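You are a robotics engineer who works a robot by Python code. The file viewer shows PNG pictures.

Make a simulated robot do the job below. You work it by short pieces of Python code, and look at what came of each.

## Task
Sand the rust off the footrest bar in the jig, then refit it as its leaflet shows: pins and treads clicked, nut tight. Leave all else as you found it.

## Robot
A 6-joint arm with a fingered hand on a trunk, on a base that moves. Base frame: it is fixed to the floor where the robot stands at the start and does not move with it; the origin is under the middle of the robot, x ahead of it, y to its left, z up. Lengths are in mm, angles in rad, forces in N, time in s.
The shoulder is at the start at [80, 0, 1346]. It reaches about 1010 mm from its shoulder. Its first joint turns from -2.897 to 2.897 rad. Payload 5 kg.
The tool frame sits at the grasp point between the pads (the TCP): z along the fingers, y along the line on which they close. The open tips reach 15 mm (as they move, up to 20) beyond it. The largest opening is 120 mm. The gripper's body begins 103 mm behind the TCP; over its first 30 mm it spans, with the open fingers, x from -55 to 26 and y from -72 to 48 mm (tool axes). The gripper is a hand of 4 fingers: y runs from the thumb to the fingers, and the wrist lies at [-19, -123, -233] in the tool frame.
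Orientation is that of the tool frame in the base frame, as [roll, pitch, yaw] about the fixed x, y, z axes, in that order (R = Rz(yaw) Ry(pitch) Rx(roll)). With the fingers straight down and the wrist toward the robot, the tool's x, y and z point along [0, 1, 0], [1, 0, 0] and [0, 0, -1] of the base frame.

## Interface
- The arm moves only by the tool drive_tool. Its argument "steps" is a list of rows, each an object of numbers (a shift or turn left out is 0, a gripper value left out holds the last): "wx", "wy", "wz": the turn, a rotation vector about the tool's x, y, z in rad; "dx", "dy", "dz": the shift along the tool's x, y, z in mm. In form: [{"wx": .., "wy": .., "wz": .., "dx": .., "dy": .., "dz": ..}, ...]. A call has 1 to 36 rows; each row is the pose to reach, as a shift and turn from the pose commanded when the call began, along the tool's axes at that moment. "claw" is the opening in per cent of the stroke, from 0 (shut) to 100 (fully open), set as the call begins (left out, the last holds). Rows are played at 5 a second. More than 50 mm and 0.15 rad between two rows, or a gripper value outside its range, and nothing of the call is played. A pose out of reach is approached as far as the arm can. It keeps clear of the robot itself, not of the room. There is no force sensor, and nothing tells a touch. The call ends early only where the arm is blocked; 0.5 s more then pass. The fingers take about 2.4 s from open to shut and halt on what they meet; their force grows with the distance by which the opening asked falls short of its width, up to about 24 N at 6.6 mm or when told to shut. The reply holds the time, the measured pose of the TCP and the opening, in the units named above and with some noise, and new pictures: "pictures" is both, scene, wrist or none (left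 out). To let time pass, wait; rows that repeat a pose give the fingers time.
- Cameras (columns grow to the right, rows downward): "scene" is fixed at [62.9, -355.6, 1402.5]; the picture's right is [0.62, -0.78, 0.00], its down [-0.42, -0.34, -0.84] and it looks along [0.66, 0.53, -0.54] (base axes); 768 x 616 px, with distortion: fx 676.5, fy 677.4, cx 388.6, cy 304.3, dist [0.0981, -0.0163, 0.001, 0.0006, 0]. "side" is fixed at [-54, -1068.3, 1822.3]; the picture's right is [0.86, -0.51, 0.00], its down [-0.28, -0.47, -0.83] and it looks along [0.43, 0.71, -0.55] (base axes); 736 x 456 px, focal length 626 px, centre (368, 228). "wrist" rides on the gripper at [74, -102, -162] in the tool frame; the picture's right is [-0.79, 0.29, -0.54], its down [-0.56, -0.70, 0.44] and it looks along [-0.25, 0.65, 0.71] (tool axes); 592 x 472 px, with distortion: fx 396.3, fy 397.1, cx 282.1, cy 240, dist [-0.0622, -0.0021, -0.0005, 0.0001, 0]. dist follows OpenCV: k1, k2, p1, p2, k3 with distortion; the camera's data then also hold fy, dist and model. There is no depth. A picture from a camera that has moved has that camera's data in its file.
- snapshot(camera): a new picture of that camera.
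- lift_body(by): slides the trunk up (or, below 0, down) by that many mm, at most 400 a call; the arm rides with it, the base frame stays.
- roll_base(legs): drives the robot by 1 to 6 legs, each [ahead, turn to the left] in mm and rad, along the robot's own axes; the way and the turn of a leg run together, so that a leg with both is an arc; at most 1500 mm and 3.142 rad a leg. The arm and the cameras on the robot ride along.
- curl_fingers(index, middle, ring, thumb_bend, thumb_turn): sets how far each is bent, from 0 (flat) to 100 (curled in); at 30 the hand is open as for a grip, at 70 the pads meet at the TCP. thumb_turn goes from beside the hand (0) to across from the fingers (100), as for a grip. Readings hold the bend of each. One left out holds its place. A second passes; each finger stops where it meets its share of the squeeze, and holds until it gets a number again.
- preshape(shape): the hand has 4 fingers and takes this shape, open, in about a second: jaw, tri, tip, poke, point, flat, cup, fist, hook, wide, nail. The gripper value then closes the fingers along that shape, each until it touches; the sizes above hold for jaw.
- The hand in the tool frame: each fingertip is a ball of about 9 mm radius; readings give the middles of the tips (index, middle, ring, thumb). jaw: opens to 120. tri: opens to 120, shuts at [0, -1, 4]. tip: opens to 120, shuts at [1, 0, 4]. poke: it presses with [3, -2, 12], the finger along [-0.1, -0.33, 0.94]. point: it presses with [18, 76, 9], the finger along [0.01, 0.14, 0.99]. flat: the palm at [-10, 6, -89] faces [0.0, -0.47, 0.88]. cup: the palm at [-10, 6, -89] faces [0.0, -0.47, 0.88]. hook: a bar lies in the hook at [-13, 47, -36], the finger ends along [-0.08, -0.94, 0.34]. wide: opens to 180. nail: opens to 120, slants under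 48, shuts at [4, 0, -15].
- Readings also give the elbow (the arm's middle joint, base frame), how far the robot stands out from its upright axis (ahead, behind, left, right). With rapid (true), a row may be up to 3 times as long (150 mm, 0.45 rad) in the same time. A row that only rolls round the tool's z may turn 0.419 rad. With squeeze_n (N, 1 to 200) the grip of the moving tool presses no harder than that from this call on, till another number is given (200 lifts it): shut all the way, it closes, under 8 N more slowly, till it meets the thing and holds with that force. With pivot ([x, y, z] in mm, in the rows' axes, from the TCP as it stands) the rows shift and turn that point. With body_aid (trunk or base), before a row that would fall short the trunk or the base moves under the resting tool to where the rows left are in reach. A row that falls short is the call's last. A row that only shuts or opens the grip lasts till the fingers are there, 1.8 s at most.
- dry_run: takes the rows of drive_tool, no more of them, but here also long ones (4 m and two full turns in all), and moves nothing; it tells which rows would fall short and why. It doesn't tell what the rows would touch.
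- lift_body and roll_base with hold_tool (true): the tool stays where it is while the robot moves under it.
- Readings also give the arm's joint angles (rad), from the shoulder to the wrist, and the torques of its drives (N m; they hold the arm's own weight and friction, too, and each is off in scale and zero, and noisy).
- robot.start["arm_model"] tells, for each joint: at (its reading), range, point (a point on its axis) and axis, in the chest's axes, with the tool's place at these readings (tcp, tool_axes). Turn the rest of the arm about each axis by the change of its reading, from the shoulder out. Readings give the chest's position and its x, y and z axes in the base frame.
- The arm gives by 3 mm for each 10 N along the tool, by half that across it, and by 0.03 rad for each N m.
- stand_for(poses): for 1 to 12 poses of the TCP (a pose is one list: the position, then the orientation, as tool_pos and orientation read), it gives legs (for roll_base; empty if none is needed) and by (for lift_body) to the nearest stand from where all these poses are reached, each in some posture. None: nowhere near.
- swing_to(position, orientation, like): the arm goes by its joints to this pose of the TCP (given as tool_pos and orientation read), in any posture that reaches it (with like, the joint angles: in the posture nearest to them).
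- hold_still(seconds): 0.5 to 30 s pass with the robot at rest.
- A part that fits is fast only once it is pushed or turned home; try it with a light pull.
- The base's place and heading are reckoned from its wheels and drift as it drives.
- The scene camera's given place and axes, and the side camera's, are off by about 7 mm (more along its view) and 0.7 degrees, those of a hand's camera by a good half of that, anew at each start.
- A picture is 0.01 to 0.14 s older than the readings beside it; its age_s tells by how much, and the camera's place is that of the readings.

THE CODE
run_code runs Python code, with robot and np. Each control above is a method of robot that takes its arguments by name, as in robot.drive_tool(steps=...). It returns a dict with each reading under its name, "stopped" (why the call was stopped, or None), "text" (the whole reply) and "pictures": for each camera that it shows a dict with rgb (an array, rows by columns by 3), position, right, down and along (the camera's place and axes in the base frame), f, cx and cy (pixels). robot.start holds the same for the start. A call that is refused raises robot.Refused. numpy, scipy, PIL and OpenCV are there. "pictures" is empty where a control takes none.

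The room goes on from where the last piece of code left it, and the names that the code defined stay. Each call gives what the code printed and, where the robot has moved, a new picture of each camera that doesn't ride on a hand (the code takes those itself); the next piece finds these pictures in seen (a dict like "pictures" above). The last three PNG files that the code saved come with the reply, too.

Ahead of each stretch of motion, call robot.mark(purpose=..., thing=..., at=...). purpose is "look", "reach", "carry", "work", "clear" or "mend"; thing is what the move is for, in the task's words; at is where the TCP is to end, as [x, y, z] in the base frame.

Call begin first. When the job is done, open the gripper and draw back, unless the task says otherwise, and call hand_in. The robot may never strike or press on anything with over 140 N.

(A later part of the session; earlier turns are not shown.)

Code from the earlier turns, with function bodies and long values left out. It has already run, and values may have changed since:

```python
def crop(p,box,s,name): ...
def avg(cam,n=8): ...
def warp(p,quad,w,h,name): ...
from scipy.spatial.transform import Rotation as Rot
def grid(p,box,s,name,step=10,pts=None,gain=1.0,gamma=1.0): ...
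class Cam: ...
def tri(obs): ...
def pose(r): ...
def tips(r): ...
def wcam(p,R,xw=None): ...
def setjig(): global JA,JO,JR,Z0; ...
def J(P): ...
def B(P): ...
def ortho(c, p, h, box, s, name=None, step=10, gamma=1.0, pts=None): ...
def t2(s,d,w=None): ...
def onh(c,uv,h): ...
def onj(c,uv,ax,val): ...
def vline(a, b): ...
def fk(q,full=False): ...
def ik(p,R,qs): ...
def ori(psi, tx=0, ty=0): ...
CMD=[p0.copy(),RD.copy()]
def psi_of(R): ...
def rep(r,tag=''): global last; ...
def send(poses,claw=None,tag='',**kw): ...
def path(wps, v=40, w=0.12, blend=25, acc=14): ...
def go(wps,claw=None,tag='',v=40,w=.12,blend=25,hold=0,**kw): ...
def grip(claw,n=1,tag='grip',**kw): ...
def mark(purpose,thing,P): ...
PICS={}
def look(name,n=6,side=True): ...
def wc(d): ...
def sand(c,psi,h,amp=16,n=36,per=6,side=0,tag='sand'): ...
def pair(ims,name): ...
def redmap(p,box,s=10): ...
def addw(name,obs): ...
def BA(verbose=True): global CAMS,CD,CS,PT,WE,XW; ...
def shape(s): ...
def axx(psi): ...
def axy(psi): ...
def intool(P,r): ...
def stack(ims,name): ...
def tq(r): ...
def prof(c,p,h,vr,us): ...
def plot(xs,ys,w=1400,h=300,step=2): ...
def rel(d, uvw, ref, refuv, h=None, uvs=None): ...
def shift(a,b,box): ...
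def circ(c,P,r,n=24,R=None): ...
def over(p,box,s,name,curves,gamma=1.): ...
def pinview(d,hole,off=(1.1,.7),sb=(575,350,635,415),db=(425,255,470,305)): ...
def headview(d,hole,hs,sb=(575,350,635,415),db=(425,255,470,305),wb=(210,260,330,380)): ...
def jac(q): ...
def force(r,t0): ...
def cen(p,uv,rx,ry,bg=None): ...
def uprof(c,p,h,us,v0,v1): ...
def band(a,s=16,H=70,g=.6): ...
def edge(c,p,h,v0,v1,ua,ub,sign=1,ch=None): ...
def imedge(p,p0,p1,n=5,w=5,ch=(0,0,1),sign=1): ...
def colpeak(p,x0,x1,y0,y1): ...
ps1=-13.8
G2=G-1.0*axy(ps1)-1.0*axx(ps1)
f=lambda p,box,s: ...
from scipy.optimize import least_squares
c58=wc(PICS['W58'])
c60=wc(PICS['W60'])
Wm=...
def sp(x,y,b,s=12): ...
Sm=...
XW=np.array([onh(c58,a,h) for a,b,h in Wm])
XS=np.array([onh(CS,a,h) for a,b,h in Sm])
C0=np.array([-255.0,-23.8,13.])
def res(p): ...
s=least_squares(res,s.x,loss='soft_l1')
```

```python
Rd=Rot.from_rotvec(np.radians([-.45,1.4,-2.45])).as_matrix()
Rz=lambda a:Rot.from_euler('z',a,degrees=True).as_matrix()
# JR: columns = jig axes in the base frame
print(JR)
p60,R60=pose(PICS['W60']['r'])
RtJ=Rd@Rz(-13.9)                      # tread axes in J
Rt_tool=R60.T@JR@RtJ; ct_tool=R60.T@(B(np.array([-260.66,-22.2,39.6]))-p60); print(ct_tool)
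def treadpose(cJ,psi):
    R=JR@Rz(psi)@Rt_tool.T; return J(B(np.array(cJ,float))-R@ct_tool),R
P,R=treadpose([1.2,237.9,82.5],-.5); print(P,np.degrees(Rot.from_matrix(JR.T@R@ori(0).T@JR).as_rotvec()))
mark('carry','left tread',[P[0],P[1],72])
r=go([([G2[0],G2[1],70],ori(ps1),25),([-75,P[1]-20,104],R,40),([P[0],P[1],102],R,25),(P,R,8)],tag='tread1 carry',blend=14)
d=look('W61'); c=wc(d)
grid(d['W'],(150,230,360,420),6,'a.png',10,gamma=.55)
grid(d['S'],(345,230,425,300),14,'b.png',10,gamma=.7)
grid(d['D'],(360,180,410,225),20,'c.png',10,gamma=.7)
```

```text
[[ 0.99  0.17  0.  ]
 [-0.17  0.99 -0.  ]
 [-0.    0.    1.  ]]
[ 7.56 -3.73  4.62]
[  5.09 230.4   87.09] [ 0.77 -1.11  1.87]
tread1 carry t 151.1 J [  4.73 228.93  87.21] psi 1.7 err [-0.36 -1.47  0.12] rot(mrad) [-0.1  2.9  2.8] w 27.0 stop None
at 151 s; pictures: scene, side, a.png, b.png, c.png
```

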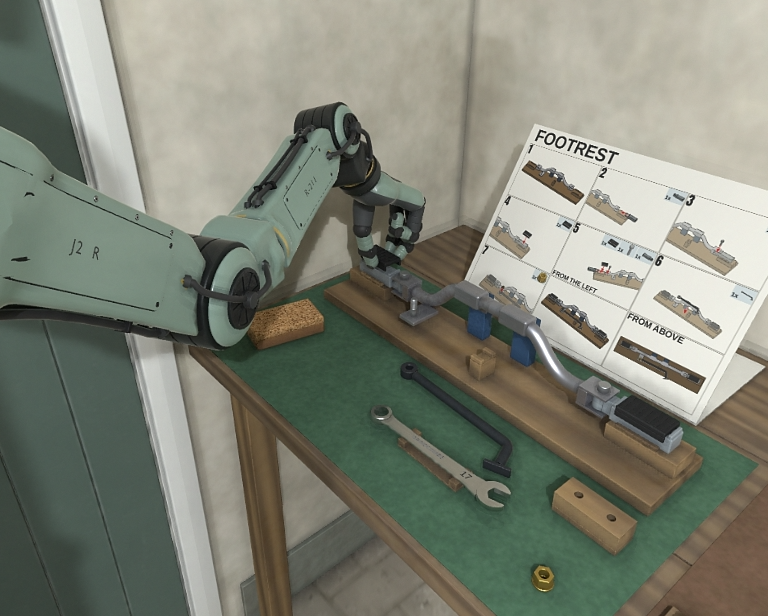

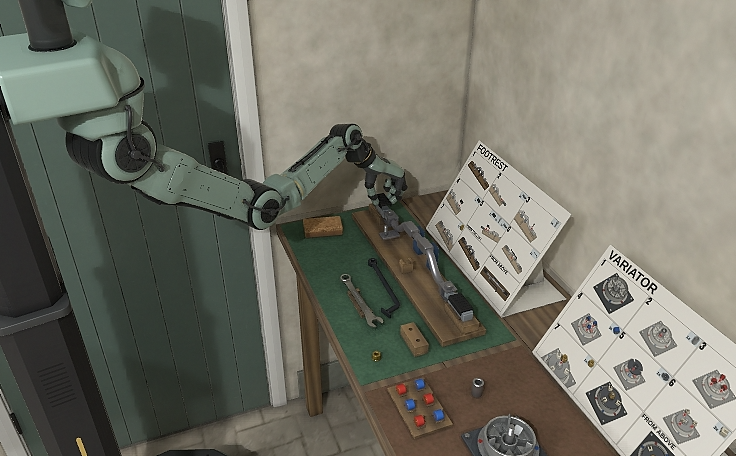

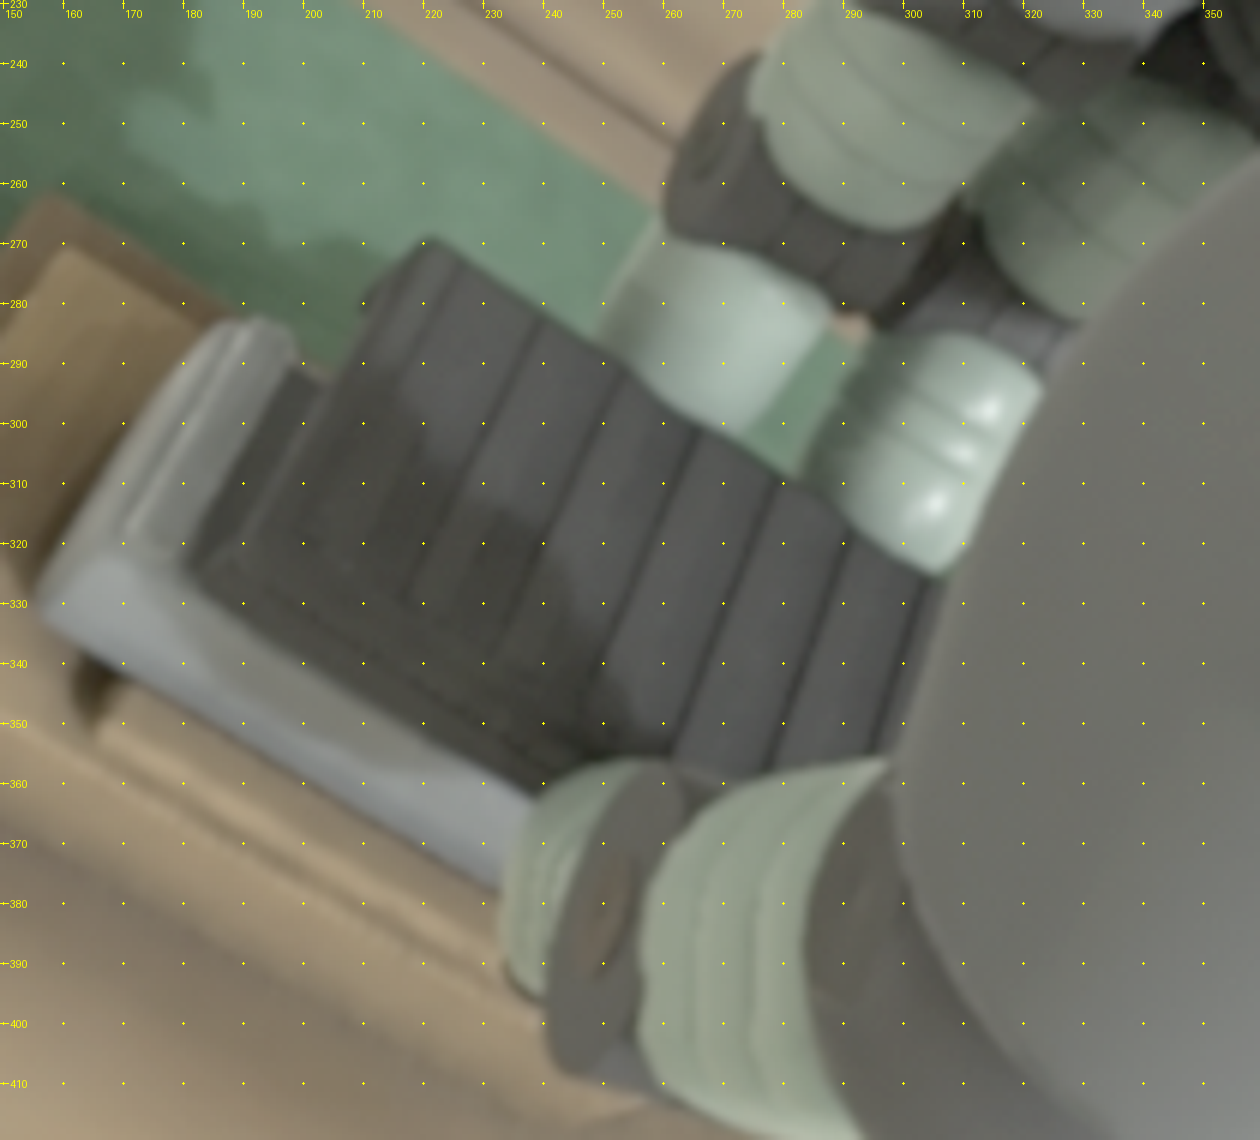

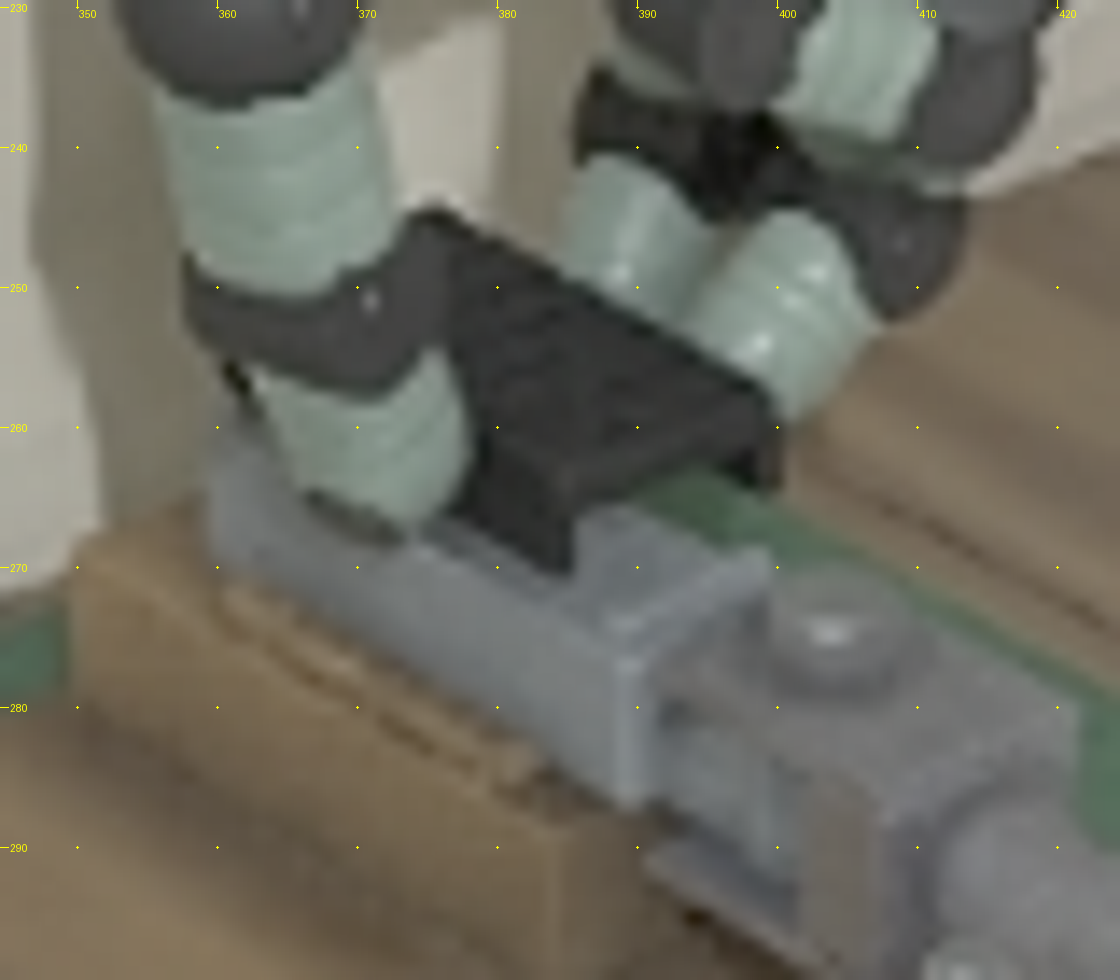

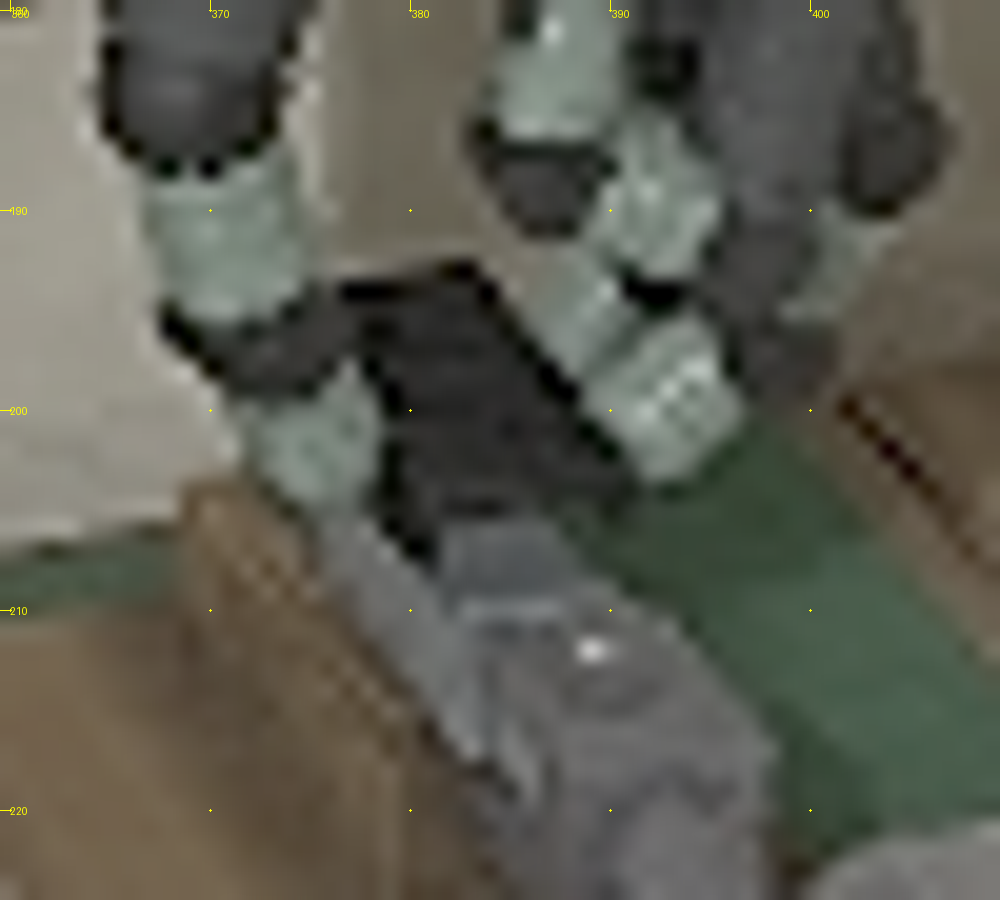

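```python
def seg(a,b,n=14): return np.linspace(np.array(a,float),np.array(b,float),n)
def treadwire(cJ,RJ):
    w,l=16.5,31
    L=[seg([-w,-l,0],[-w,l,0]),seg([w,-l,0],[w,l,0]),seg([-w,l,0],[w,l,0],8),seg([-w,-l,0],[w,-l,0],8),seg([-w,-l,-12.8],[-w,l,-12.8])]+[seg([a,b,0],[a,b,-12.8],5) for a in (-w,w) for b in (-l,l)]
    return np.vstack(L)@RJ.T+cJ
def pegwire(u0,v0,psi):
    w=13
    L=[seg([-w,21,62],[-w,96,62]),seg([w,21,62],[w,96,62]),seg([-w,21,40.5],[-w,96,40.5]),seg([-w,96,40.5],[-w,96,62],6),seg([-w,21,40.5],[-w,21,62],6)]+[seg([-w,v,65.5],[w,v,65.5],8) for v in (26,91)]
    return np.vstack(L)@Rz(psi).T+[u0,v0,0]
d=PICS['W61']; p,R=pose(d['r']); c=wc(d)
cJ=J(p+R@ct_tool); RJ=JR.T@R@Rt_tool; print(cJ,np.degrees(Rot.from_matrix(RJ).as_rotvec()))
tw=B(treadwire(cJ,RJ)); pw=B(pegwire(.5,178.8,-.5))
over(d['W'],(150,250,320,400),7,'a.png',[c.proj(tw),c.proj(pw)],gamma=.55)
over(d['S'],(350,235,415,295),17,'b.png',[CS.proj(tw),CS.proj(pw)],gamma=.7)
over(d['D'],(365,187,400,222),26,'c.png',[CD.proj(tw),CD.proj(pw)],gamma=.7)
```

```text
[  0.86 236.45  82.64] [ 0.17  0.   -0.66]
Traceback (most recent call last):
  File "code103", line 13, in <module>
    over(d['W'],(150,250,320,400),7,'a.png',[c.proj(tw),c.proj(pw)],gamma=.55)
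                                             ~~~~~~^^^^
  File "code7", line 12, in proj
    q=(np.asarray(P,float)-s.t)@s.R; x=q[...,0]/q[...,2]; y=q[...,1]/q[...,2]; r=x*x+y*y
       ~~~~~~~~~~~~~~~~~~~^~~~
ValueError: operands could not be broadcast together with shapes (78,3) (3,3)
at 151 s; pictures: none, as the robot has not moved
```

```python
import types,dis
def _r(x):
    cc=wcam(*pose(PICS['W60']['r']),x); return np.r_[cc.t-c60.t,1000*(cc.R-c60.R).ravel()]
_s=least_squares(_r,np.zeros(6)); XW=_s.x.copy(); print(XW,_s.cost)
used={}
def gl(code):
    out={i.argval for i in dis.get_instructions(code) if i.opname=='LOAD_GLOBAL'}
    for k in code.co_consts:
        if isinstance(k,types.CodeType): out|=gl(k)
    return out
GL=globals()
for k,v in list(GL.items()):
    if isinstance(v,types.FunctionType) and v.__globals__ is GL:
        for n_ in gl(v.__code__):
            if n_ in GL and not isinstance(GL[n_],(types.ModuleType,type)): used.setdefault(n_,[]).append(k)
print({k:(type(GL[k]).__name__,v) for k,v in used.items() if not isinstance(GL[k],types.FunctionType)})
print([k for k in used if isinstance(GL[k],types.FunctionType)])
d=PICS['W61']; c=wc(d)
TW=B(treadwire(cJ,RJ)); PW=B(pegwire(.5,178.8,-.5))
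over(d['W'],(150,250,320,400),7,'a.png',[c.proj(TW),c.proj(PW)],gamma=.55)
over(d['S'],(350,235,415,295),17,'b.png',[CS.proj(TW),CS.proj(PW)],gamma=.7)
over(d['D'],(365,187,400,222),26,'c.png',[CD.proj(TW),CD.proj(PW)],gamma=.7)
```

```text
[ 2.25 -1.68  0.38  0.    0.    0.01] 1.0658499321553918e-23
{'robot': ('Robot', ['avg', 'send', 'mark', 'shape']), 'wt': ('ndarray', ['wcam']), 'CW0': ('Cam', ['wcam']), 'wR': ('ndarray', ['wcam']), 'CAMS': ('dict', ['BA', 't2', 'wc']), 'WE': ('dict', ['BA']), 'CD0': ('Cam', ['BA']), 'WV': ('dict', ['BA', 'addw']), 'SIG': ('dict', ['BA']), 'LEVEL': ('list', ['BA', 'setjig']), 'VERT': ('list', ['BA']), 'CS0': ('Cam', ['BA']), 'KN': ('list', ['BA']), 'OBS': ('dict', ['BA', 'addw']), 'PT': ('dict', ['BA', 'setjig', 'rel', 'pinview', 'headview']), 'KW': ('list', ['BA']), 'JA': ('float64', ['setjig']), 'JO': ('ndarray', ['setjig', 'J', 'B']), 'Z0': ('float64', ['setjig', 'onh']), 'JR': ('ndarray', ['J', 'B', 'onj', 'vline', 'ori', 'psi_of', 'rep', 'force', 'treadpose']), 'CS': ('Cam', ['t2', 'rel', 'pinview', 'headview', 'res']), 'CD': ('Cam', ['t2', 'pinview', 'headview']), 'q0': ('ndarray', ['fk']), 'PP': ('ndarray', ['fk']), 'CH': ('ndarray', ['fk']), 'AM': ('dict', ['fk']), 'AX': ('ndarray', ['fk']), 'RNG': ('ndarray', ['ik']), 'IDX': ('list', ['ik', 'jac', 'force']), 'RD': ('ndarray', ['ori']), 'CMD': ('list', ['rep', 'send', 'path', 'grip', 'look']), 'LOG': ('list', ['rep']), 'PICS': ('dict', ['look', 'addw', '_r']), 'last': ('dict', ['look']), 'XW': ('ndarray', ['wc', 'res']), 'Wm': ('list', ['res']), 'c60': ('Cam', ['res', '_r']), 'Sm': ('list', ['res']), 'XS': ('ndarray', ['res']), 'C0': ('ndarray', ['res']), 'ct_tool': ('ndarray', ['treadpose']), 'Rt_tool': ('ndarray', ['treadpose'])}
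['pose', 'J', 'least_squares', 'tri', 'wcam', 'B', 'fk', 'psi_of', 'rep', 'send', 'path', 'avg', 'ori', 'wc', 'onh', 'over', 'pair', 'circ', 'jac', 'tq', 'uprof', 'Rz', 'seg', 'gl']
at 151 s; pictures: a.png, b.png, c.png
```

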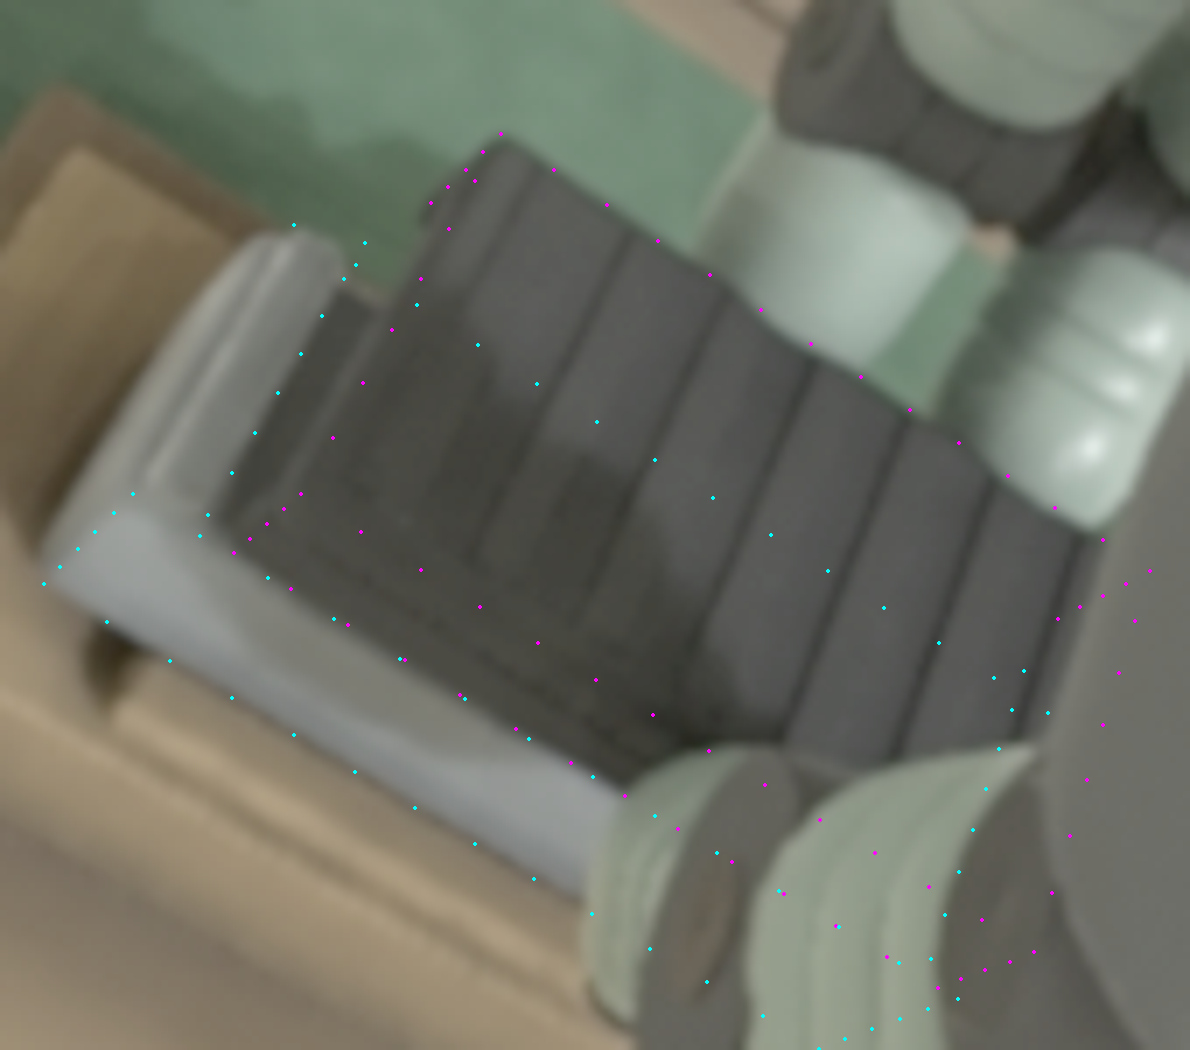

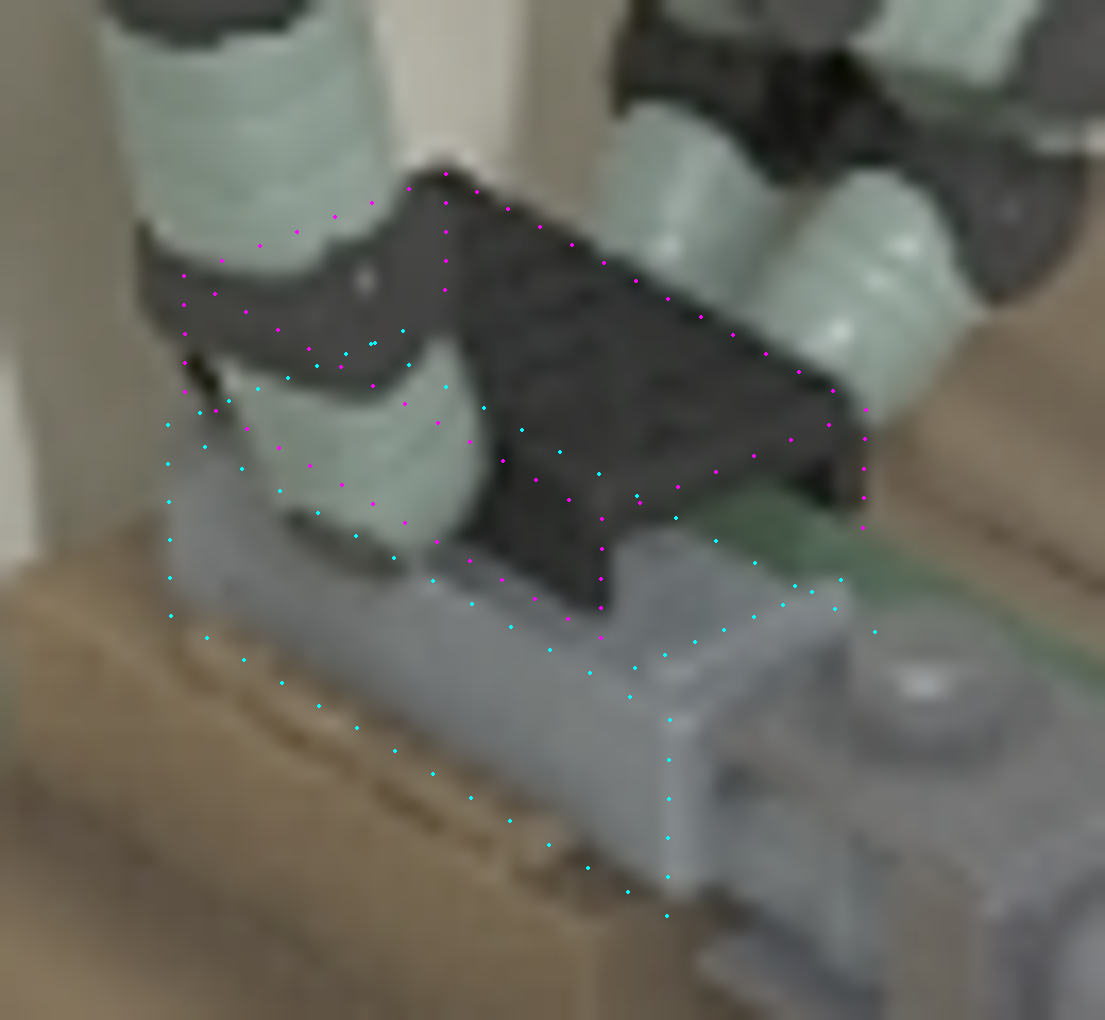

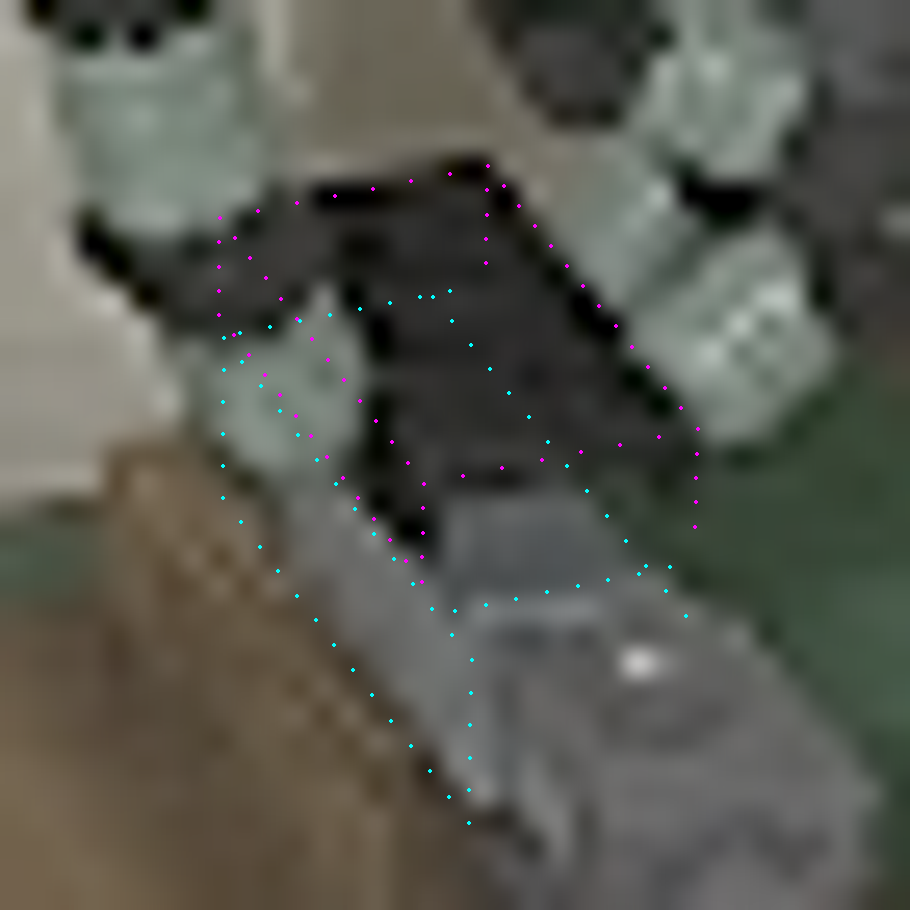

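```python
T0q=tq(last); PT_,RT_=J(CMD[0]).copy(),CMD[1].copy()
P=PT_+[0,.6,0]
r=go([([P[0],P[1],81],RT_,4),([P[0],P[1],72.0],RT_,3)],tag='tread1 seat',blend=1)
print(force(r,T0q))
d=look('W62'); p,R=pose(d['r']); c=wc(d)
cJ=J(p+R@ct_tool); RJ=JR.T@R@Rt_tool; print(cJ)
TW=B(treadwire(cJ,RJ))
over(d['W'],(150,250,320,400),7,'a.png',[c.proj(TW),c.proj(PW)],gamma=.55)
over(d['S'],(350,235,415,295),17,'b.png',[CS.proj(TW),CS.proj(PW)],gamma=.7)
```

```text
tread1 seat t 152.6 J [  4.95 230.59  73.11] psi 1.8 err [-0.14 -0.41  1.11] rot(mrad) [-2.1  2.9  1.8] w 26.1 stop None
[ 0.3 -0.3 -2.9]
[  1.09 238.11  68.53]
at 153 s; pictures: scene, side, a.png, b.png
```

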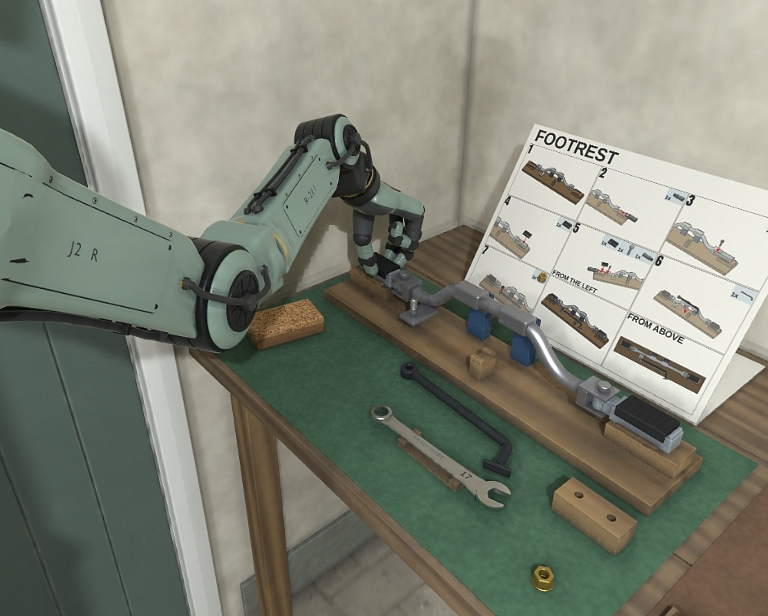

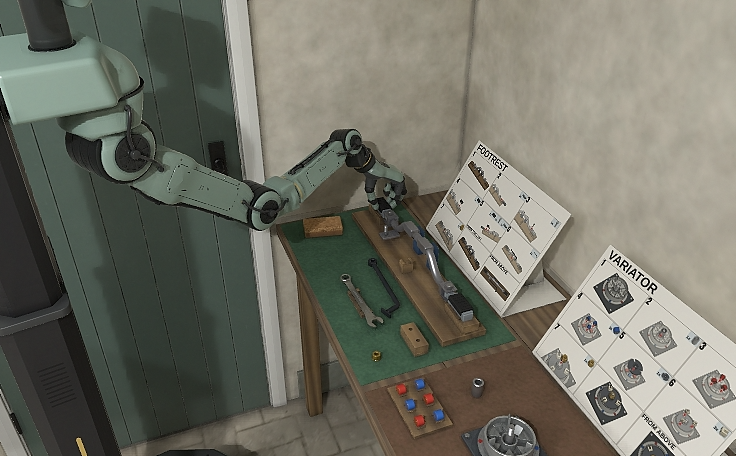

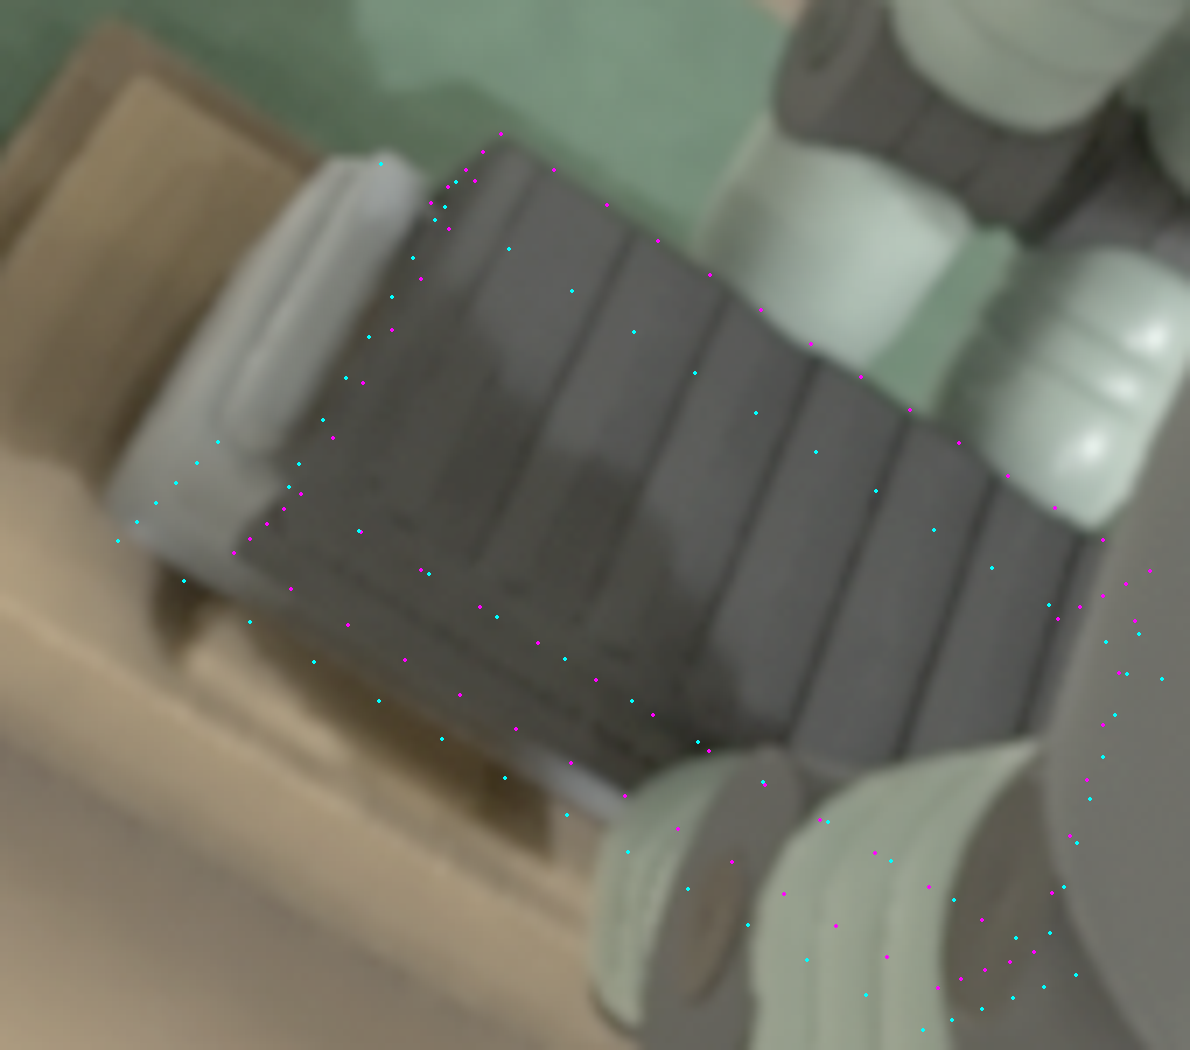

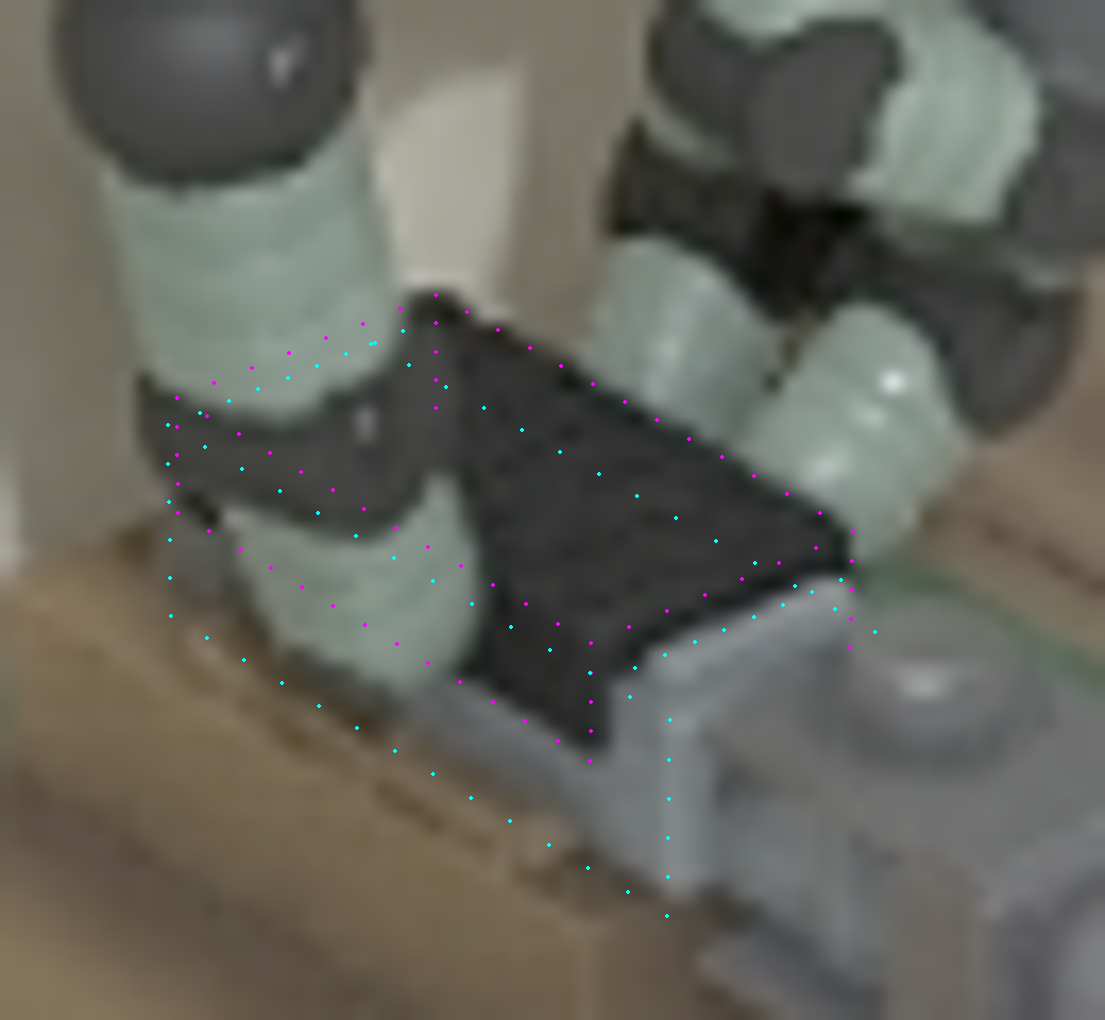

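```python
mark('work','left tread',[P[0],P[1],71])
r=go([([P[0]-.8,P[1]-.3,63],RT_,3),([P[0]-2.0,P[1]-.6,54.5],RT_,3)],claw=0,squeeze_n=20,tag='tread1 press',blend=1,hold=1)
print(force(r,T0q),r['fingertips'])
d=look('W63'); p,R=pose(d['r']); c=wc(d)
over(d['W'],(150,250,320,400),7,'a.png',[c.proj(TW),c.proj(PW)],gamma=.55)
over(d['S'],(350,235,415,295),17,'b.png',[CS.proj(TW),CS.proj(PW)],gamma=.7)
print(shift(PICS['W62']['S'],d['S'],(378,270,390,283)),shift(PICS['W62']['S'],d['S'],(392,262,402,272)))
```

```text
tread1 press t 154.1 J [  5.21 232.05  70.01] psi 1.7 err [ 2.12  1.65 15.51] rot(mrad) [-12.1   9.9   2. ] w 26.4 stop None
[  0.4   0.5 -23.6] [[10.9, 19.0, 5.3], [-12.0, 18.4, 4.6], [-33.4, -4.8, -78.8], [-0.5, -27.6, 2.7]]
(array([0.12, 0.12]), 0.9364553689956665) (array([-0.25,  0.12]), 0.9609180092811584)
at 154 s; pictures: scene, side, a.png, b.png
```

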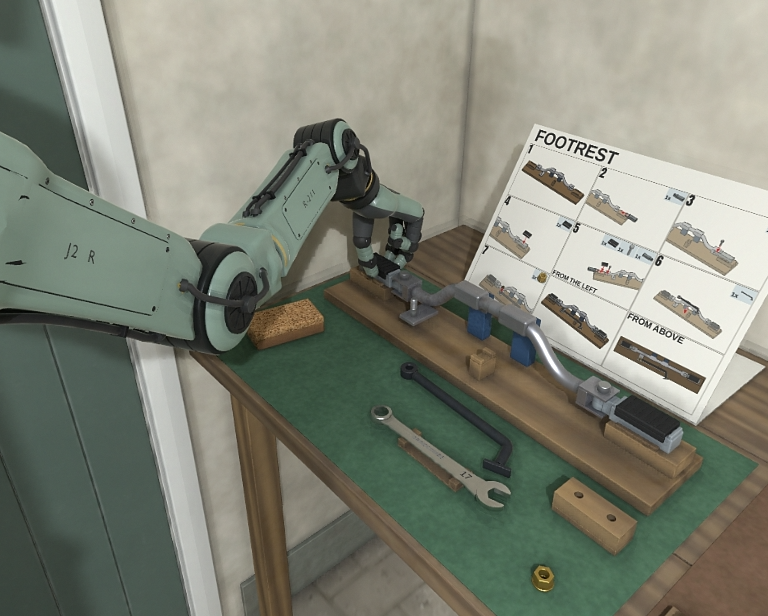

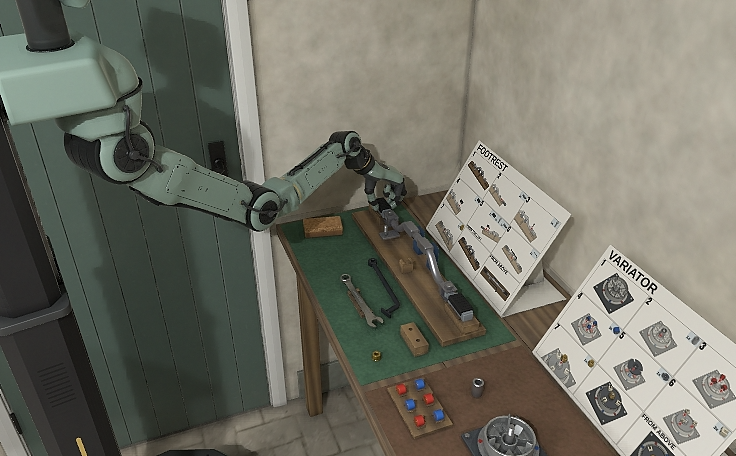

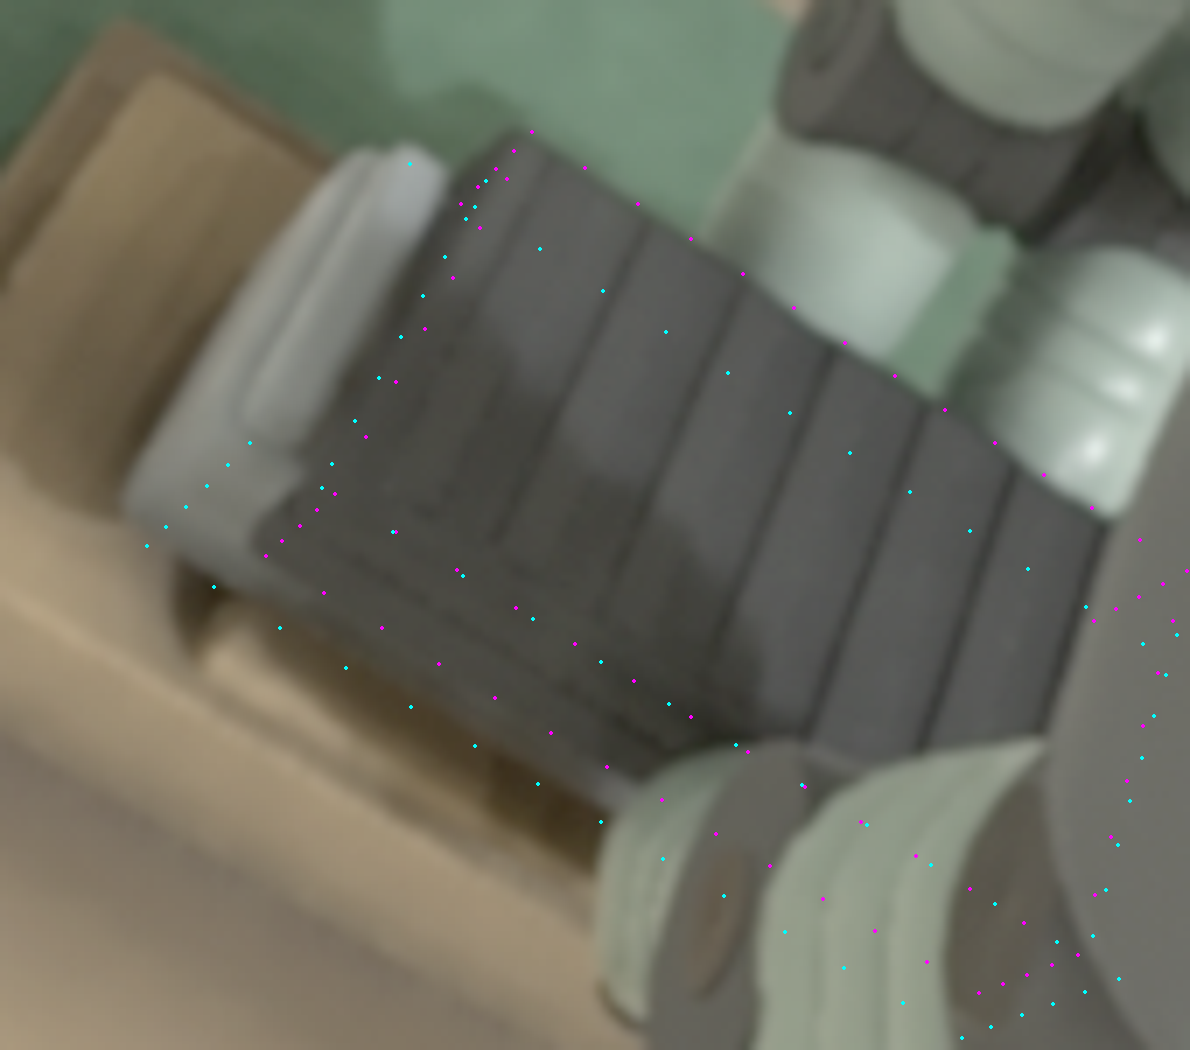

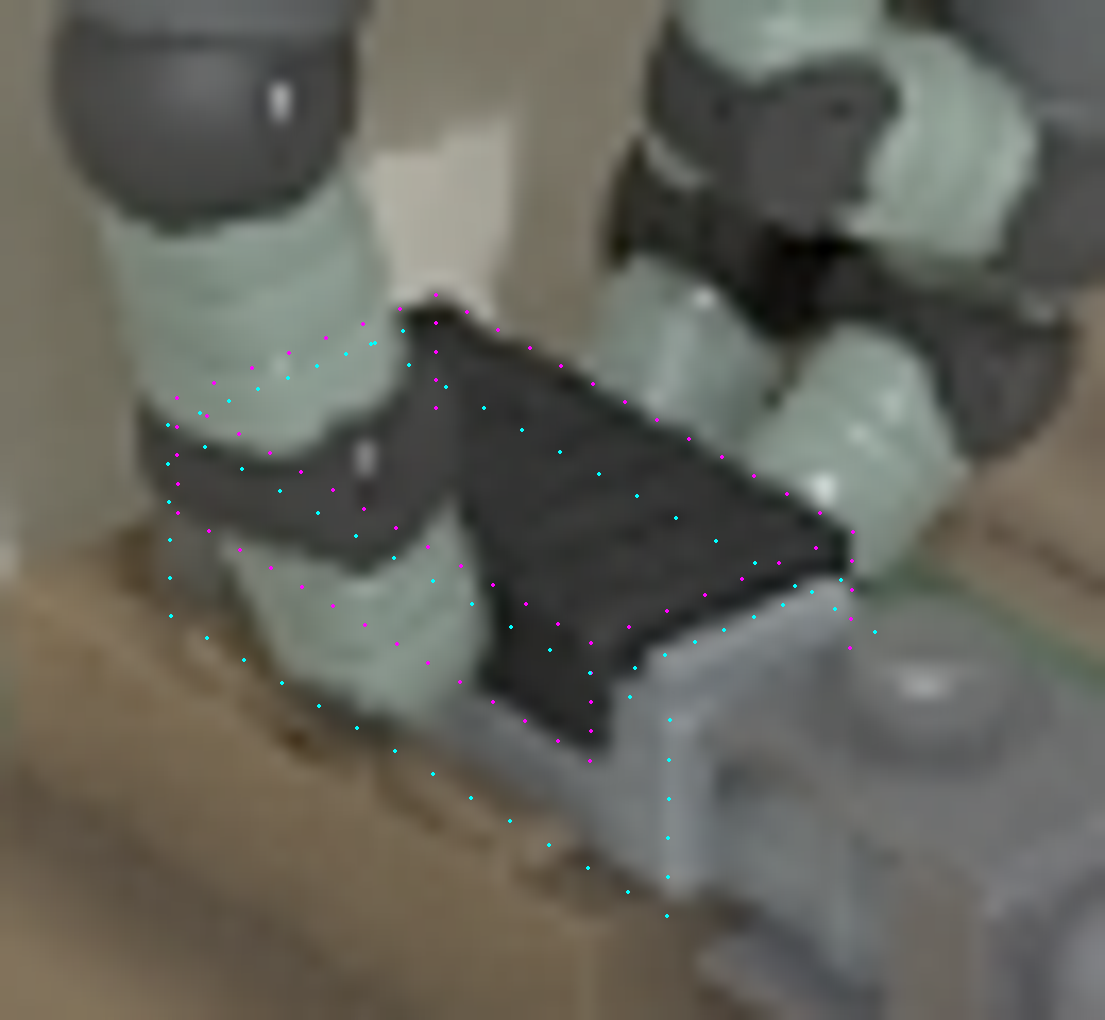

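```python
d=PICS['W63']
PWR=B(pegwire(-.5,-184.6,180-.3)); TWR=B(treadwire(np.array([-.6,-243.1,68.1]),Rz(-.3)))
over(d['S'],(600,385,695,460),12,'a.png',[CS.proj(TWR),CS.proj(PWR)],gamma=.7)
d4=PICS['W40']; c=wc(d4)
over(d4['W'],(150,250,320,400),7,'b.png',[c.proj(TWR),c.proj(PWR)],gamma=.55)
for n in ('W33','W34','W38','W39','W40'): print(n,J(PICS[n]['cmd'][0]),shift(PICS['W33']['S'],PICS[n]['S'],(655,420,685,440)) )
pair([f(PICS[n]['S'],(630,395,695,455),7) for n in ('W33','W34','W63')],'c.png')
```

```text
W33 [  -0.4 -242.5   72. ] (array([0., 0.]), 0.9982797503471375)
W34 [  -0.6 -242.5   63.5] (array([0.  , 0.25]), 0.9881860613822937)
W38 [  -0.4 -242.7   71. ] (array([ 0.12, -0.12]), 0.9909458160400391)
W39 [  -0.4 -242.7   75.5] (array([ 0.38, -3.  ]), 0.9011814594268799)
W40 [  -0.6 -242.7   70. ] (array([0.  , 0.12]), 0.9887890815734863)
at 154 s; pictures: a.png, b.png, c.png
```

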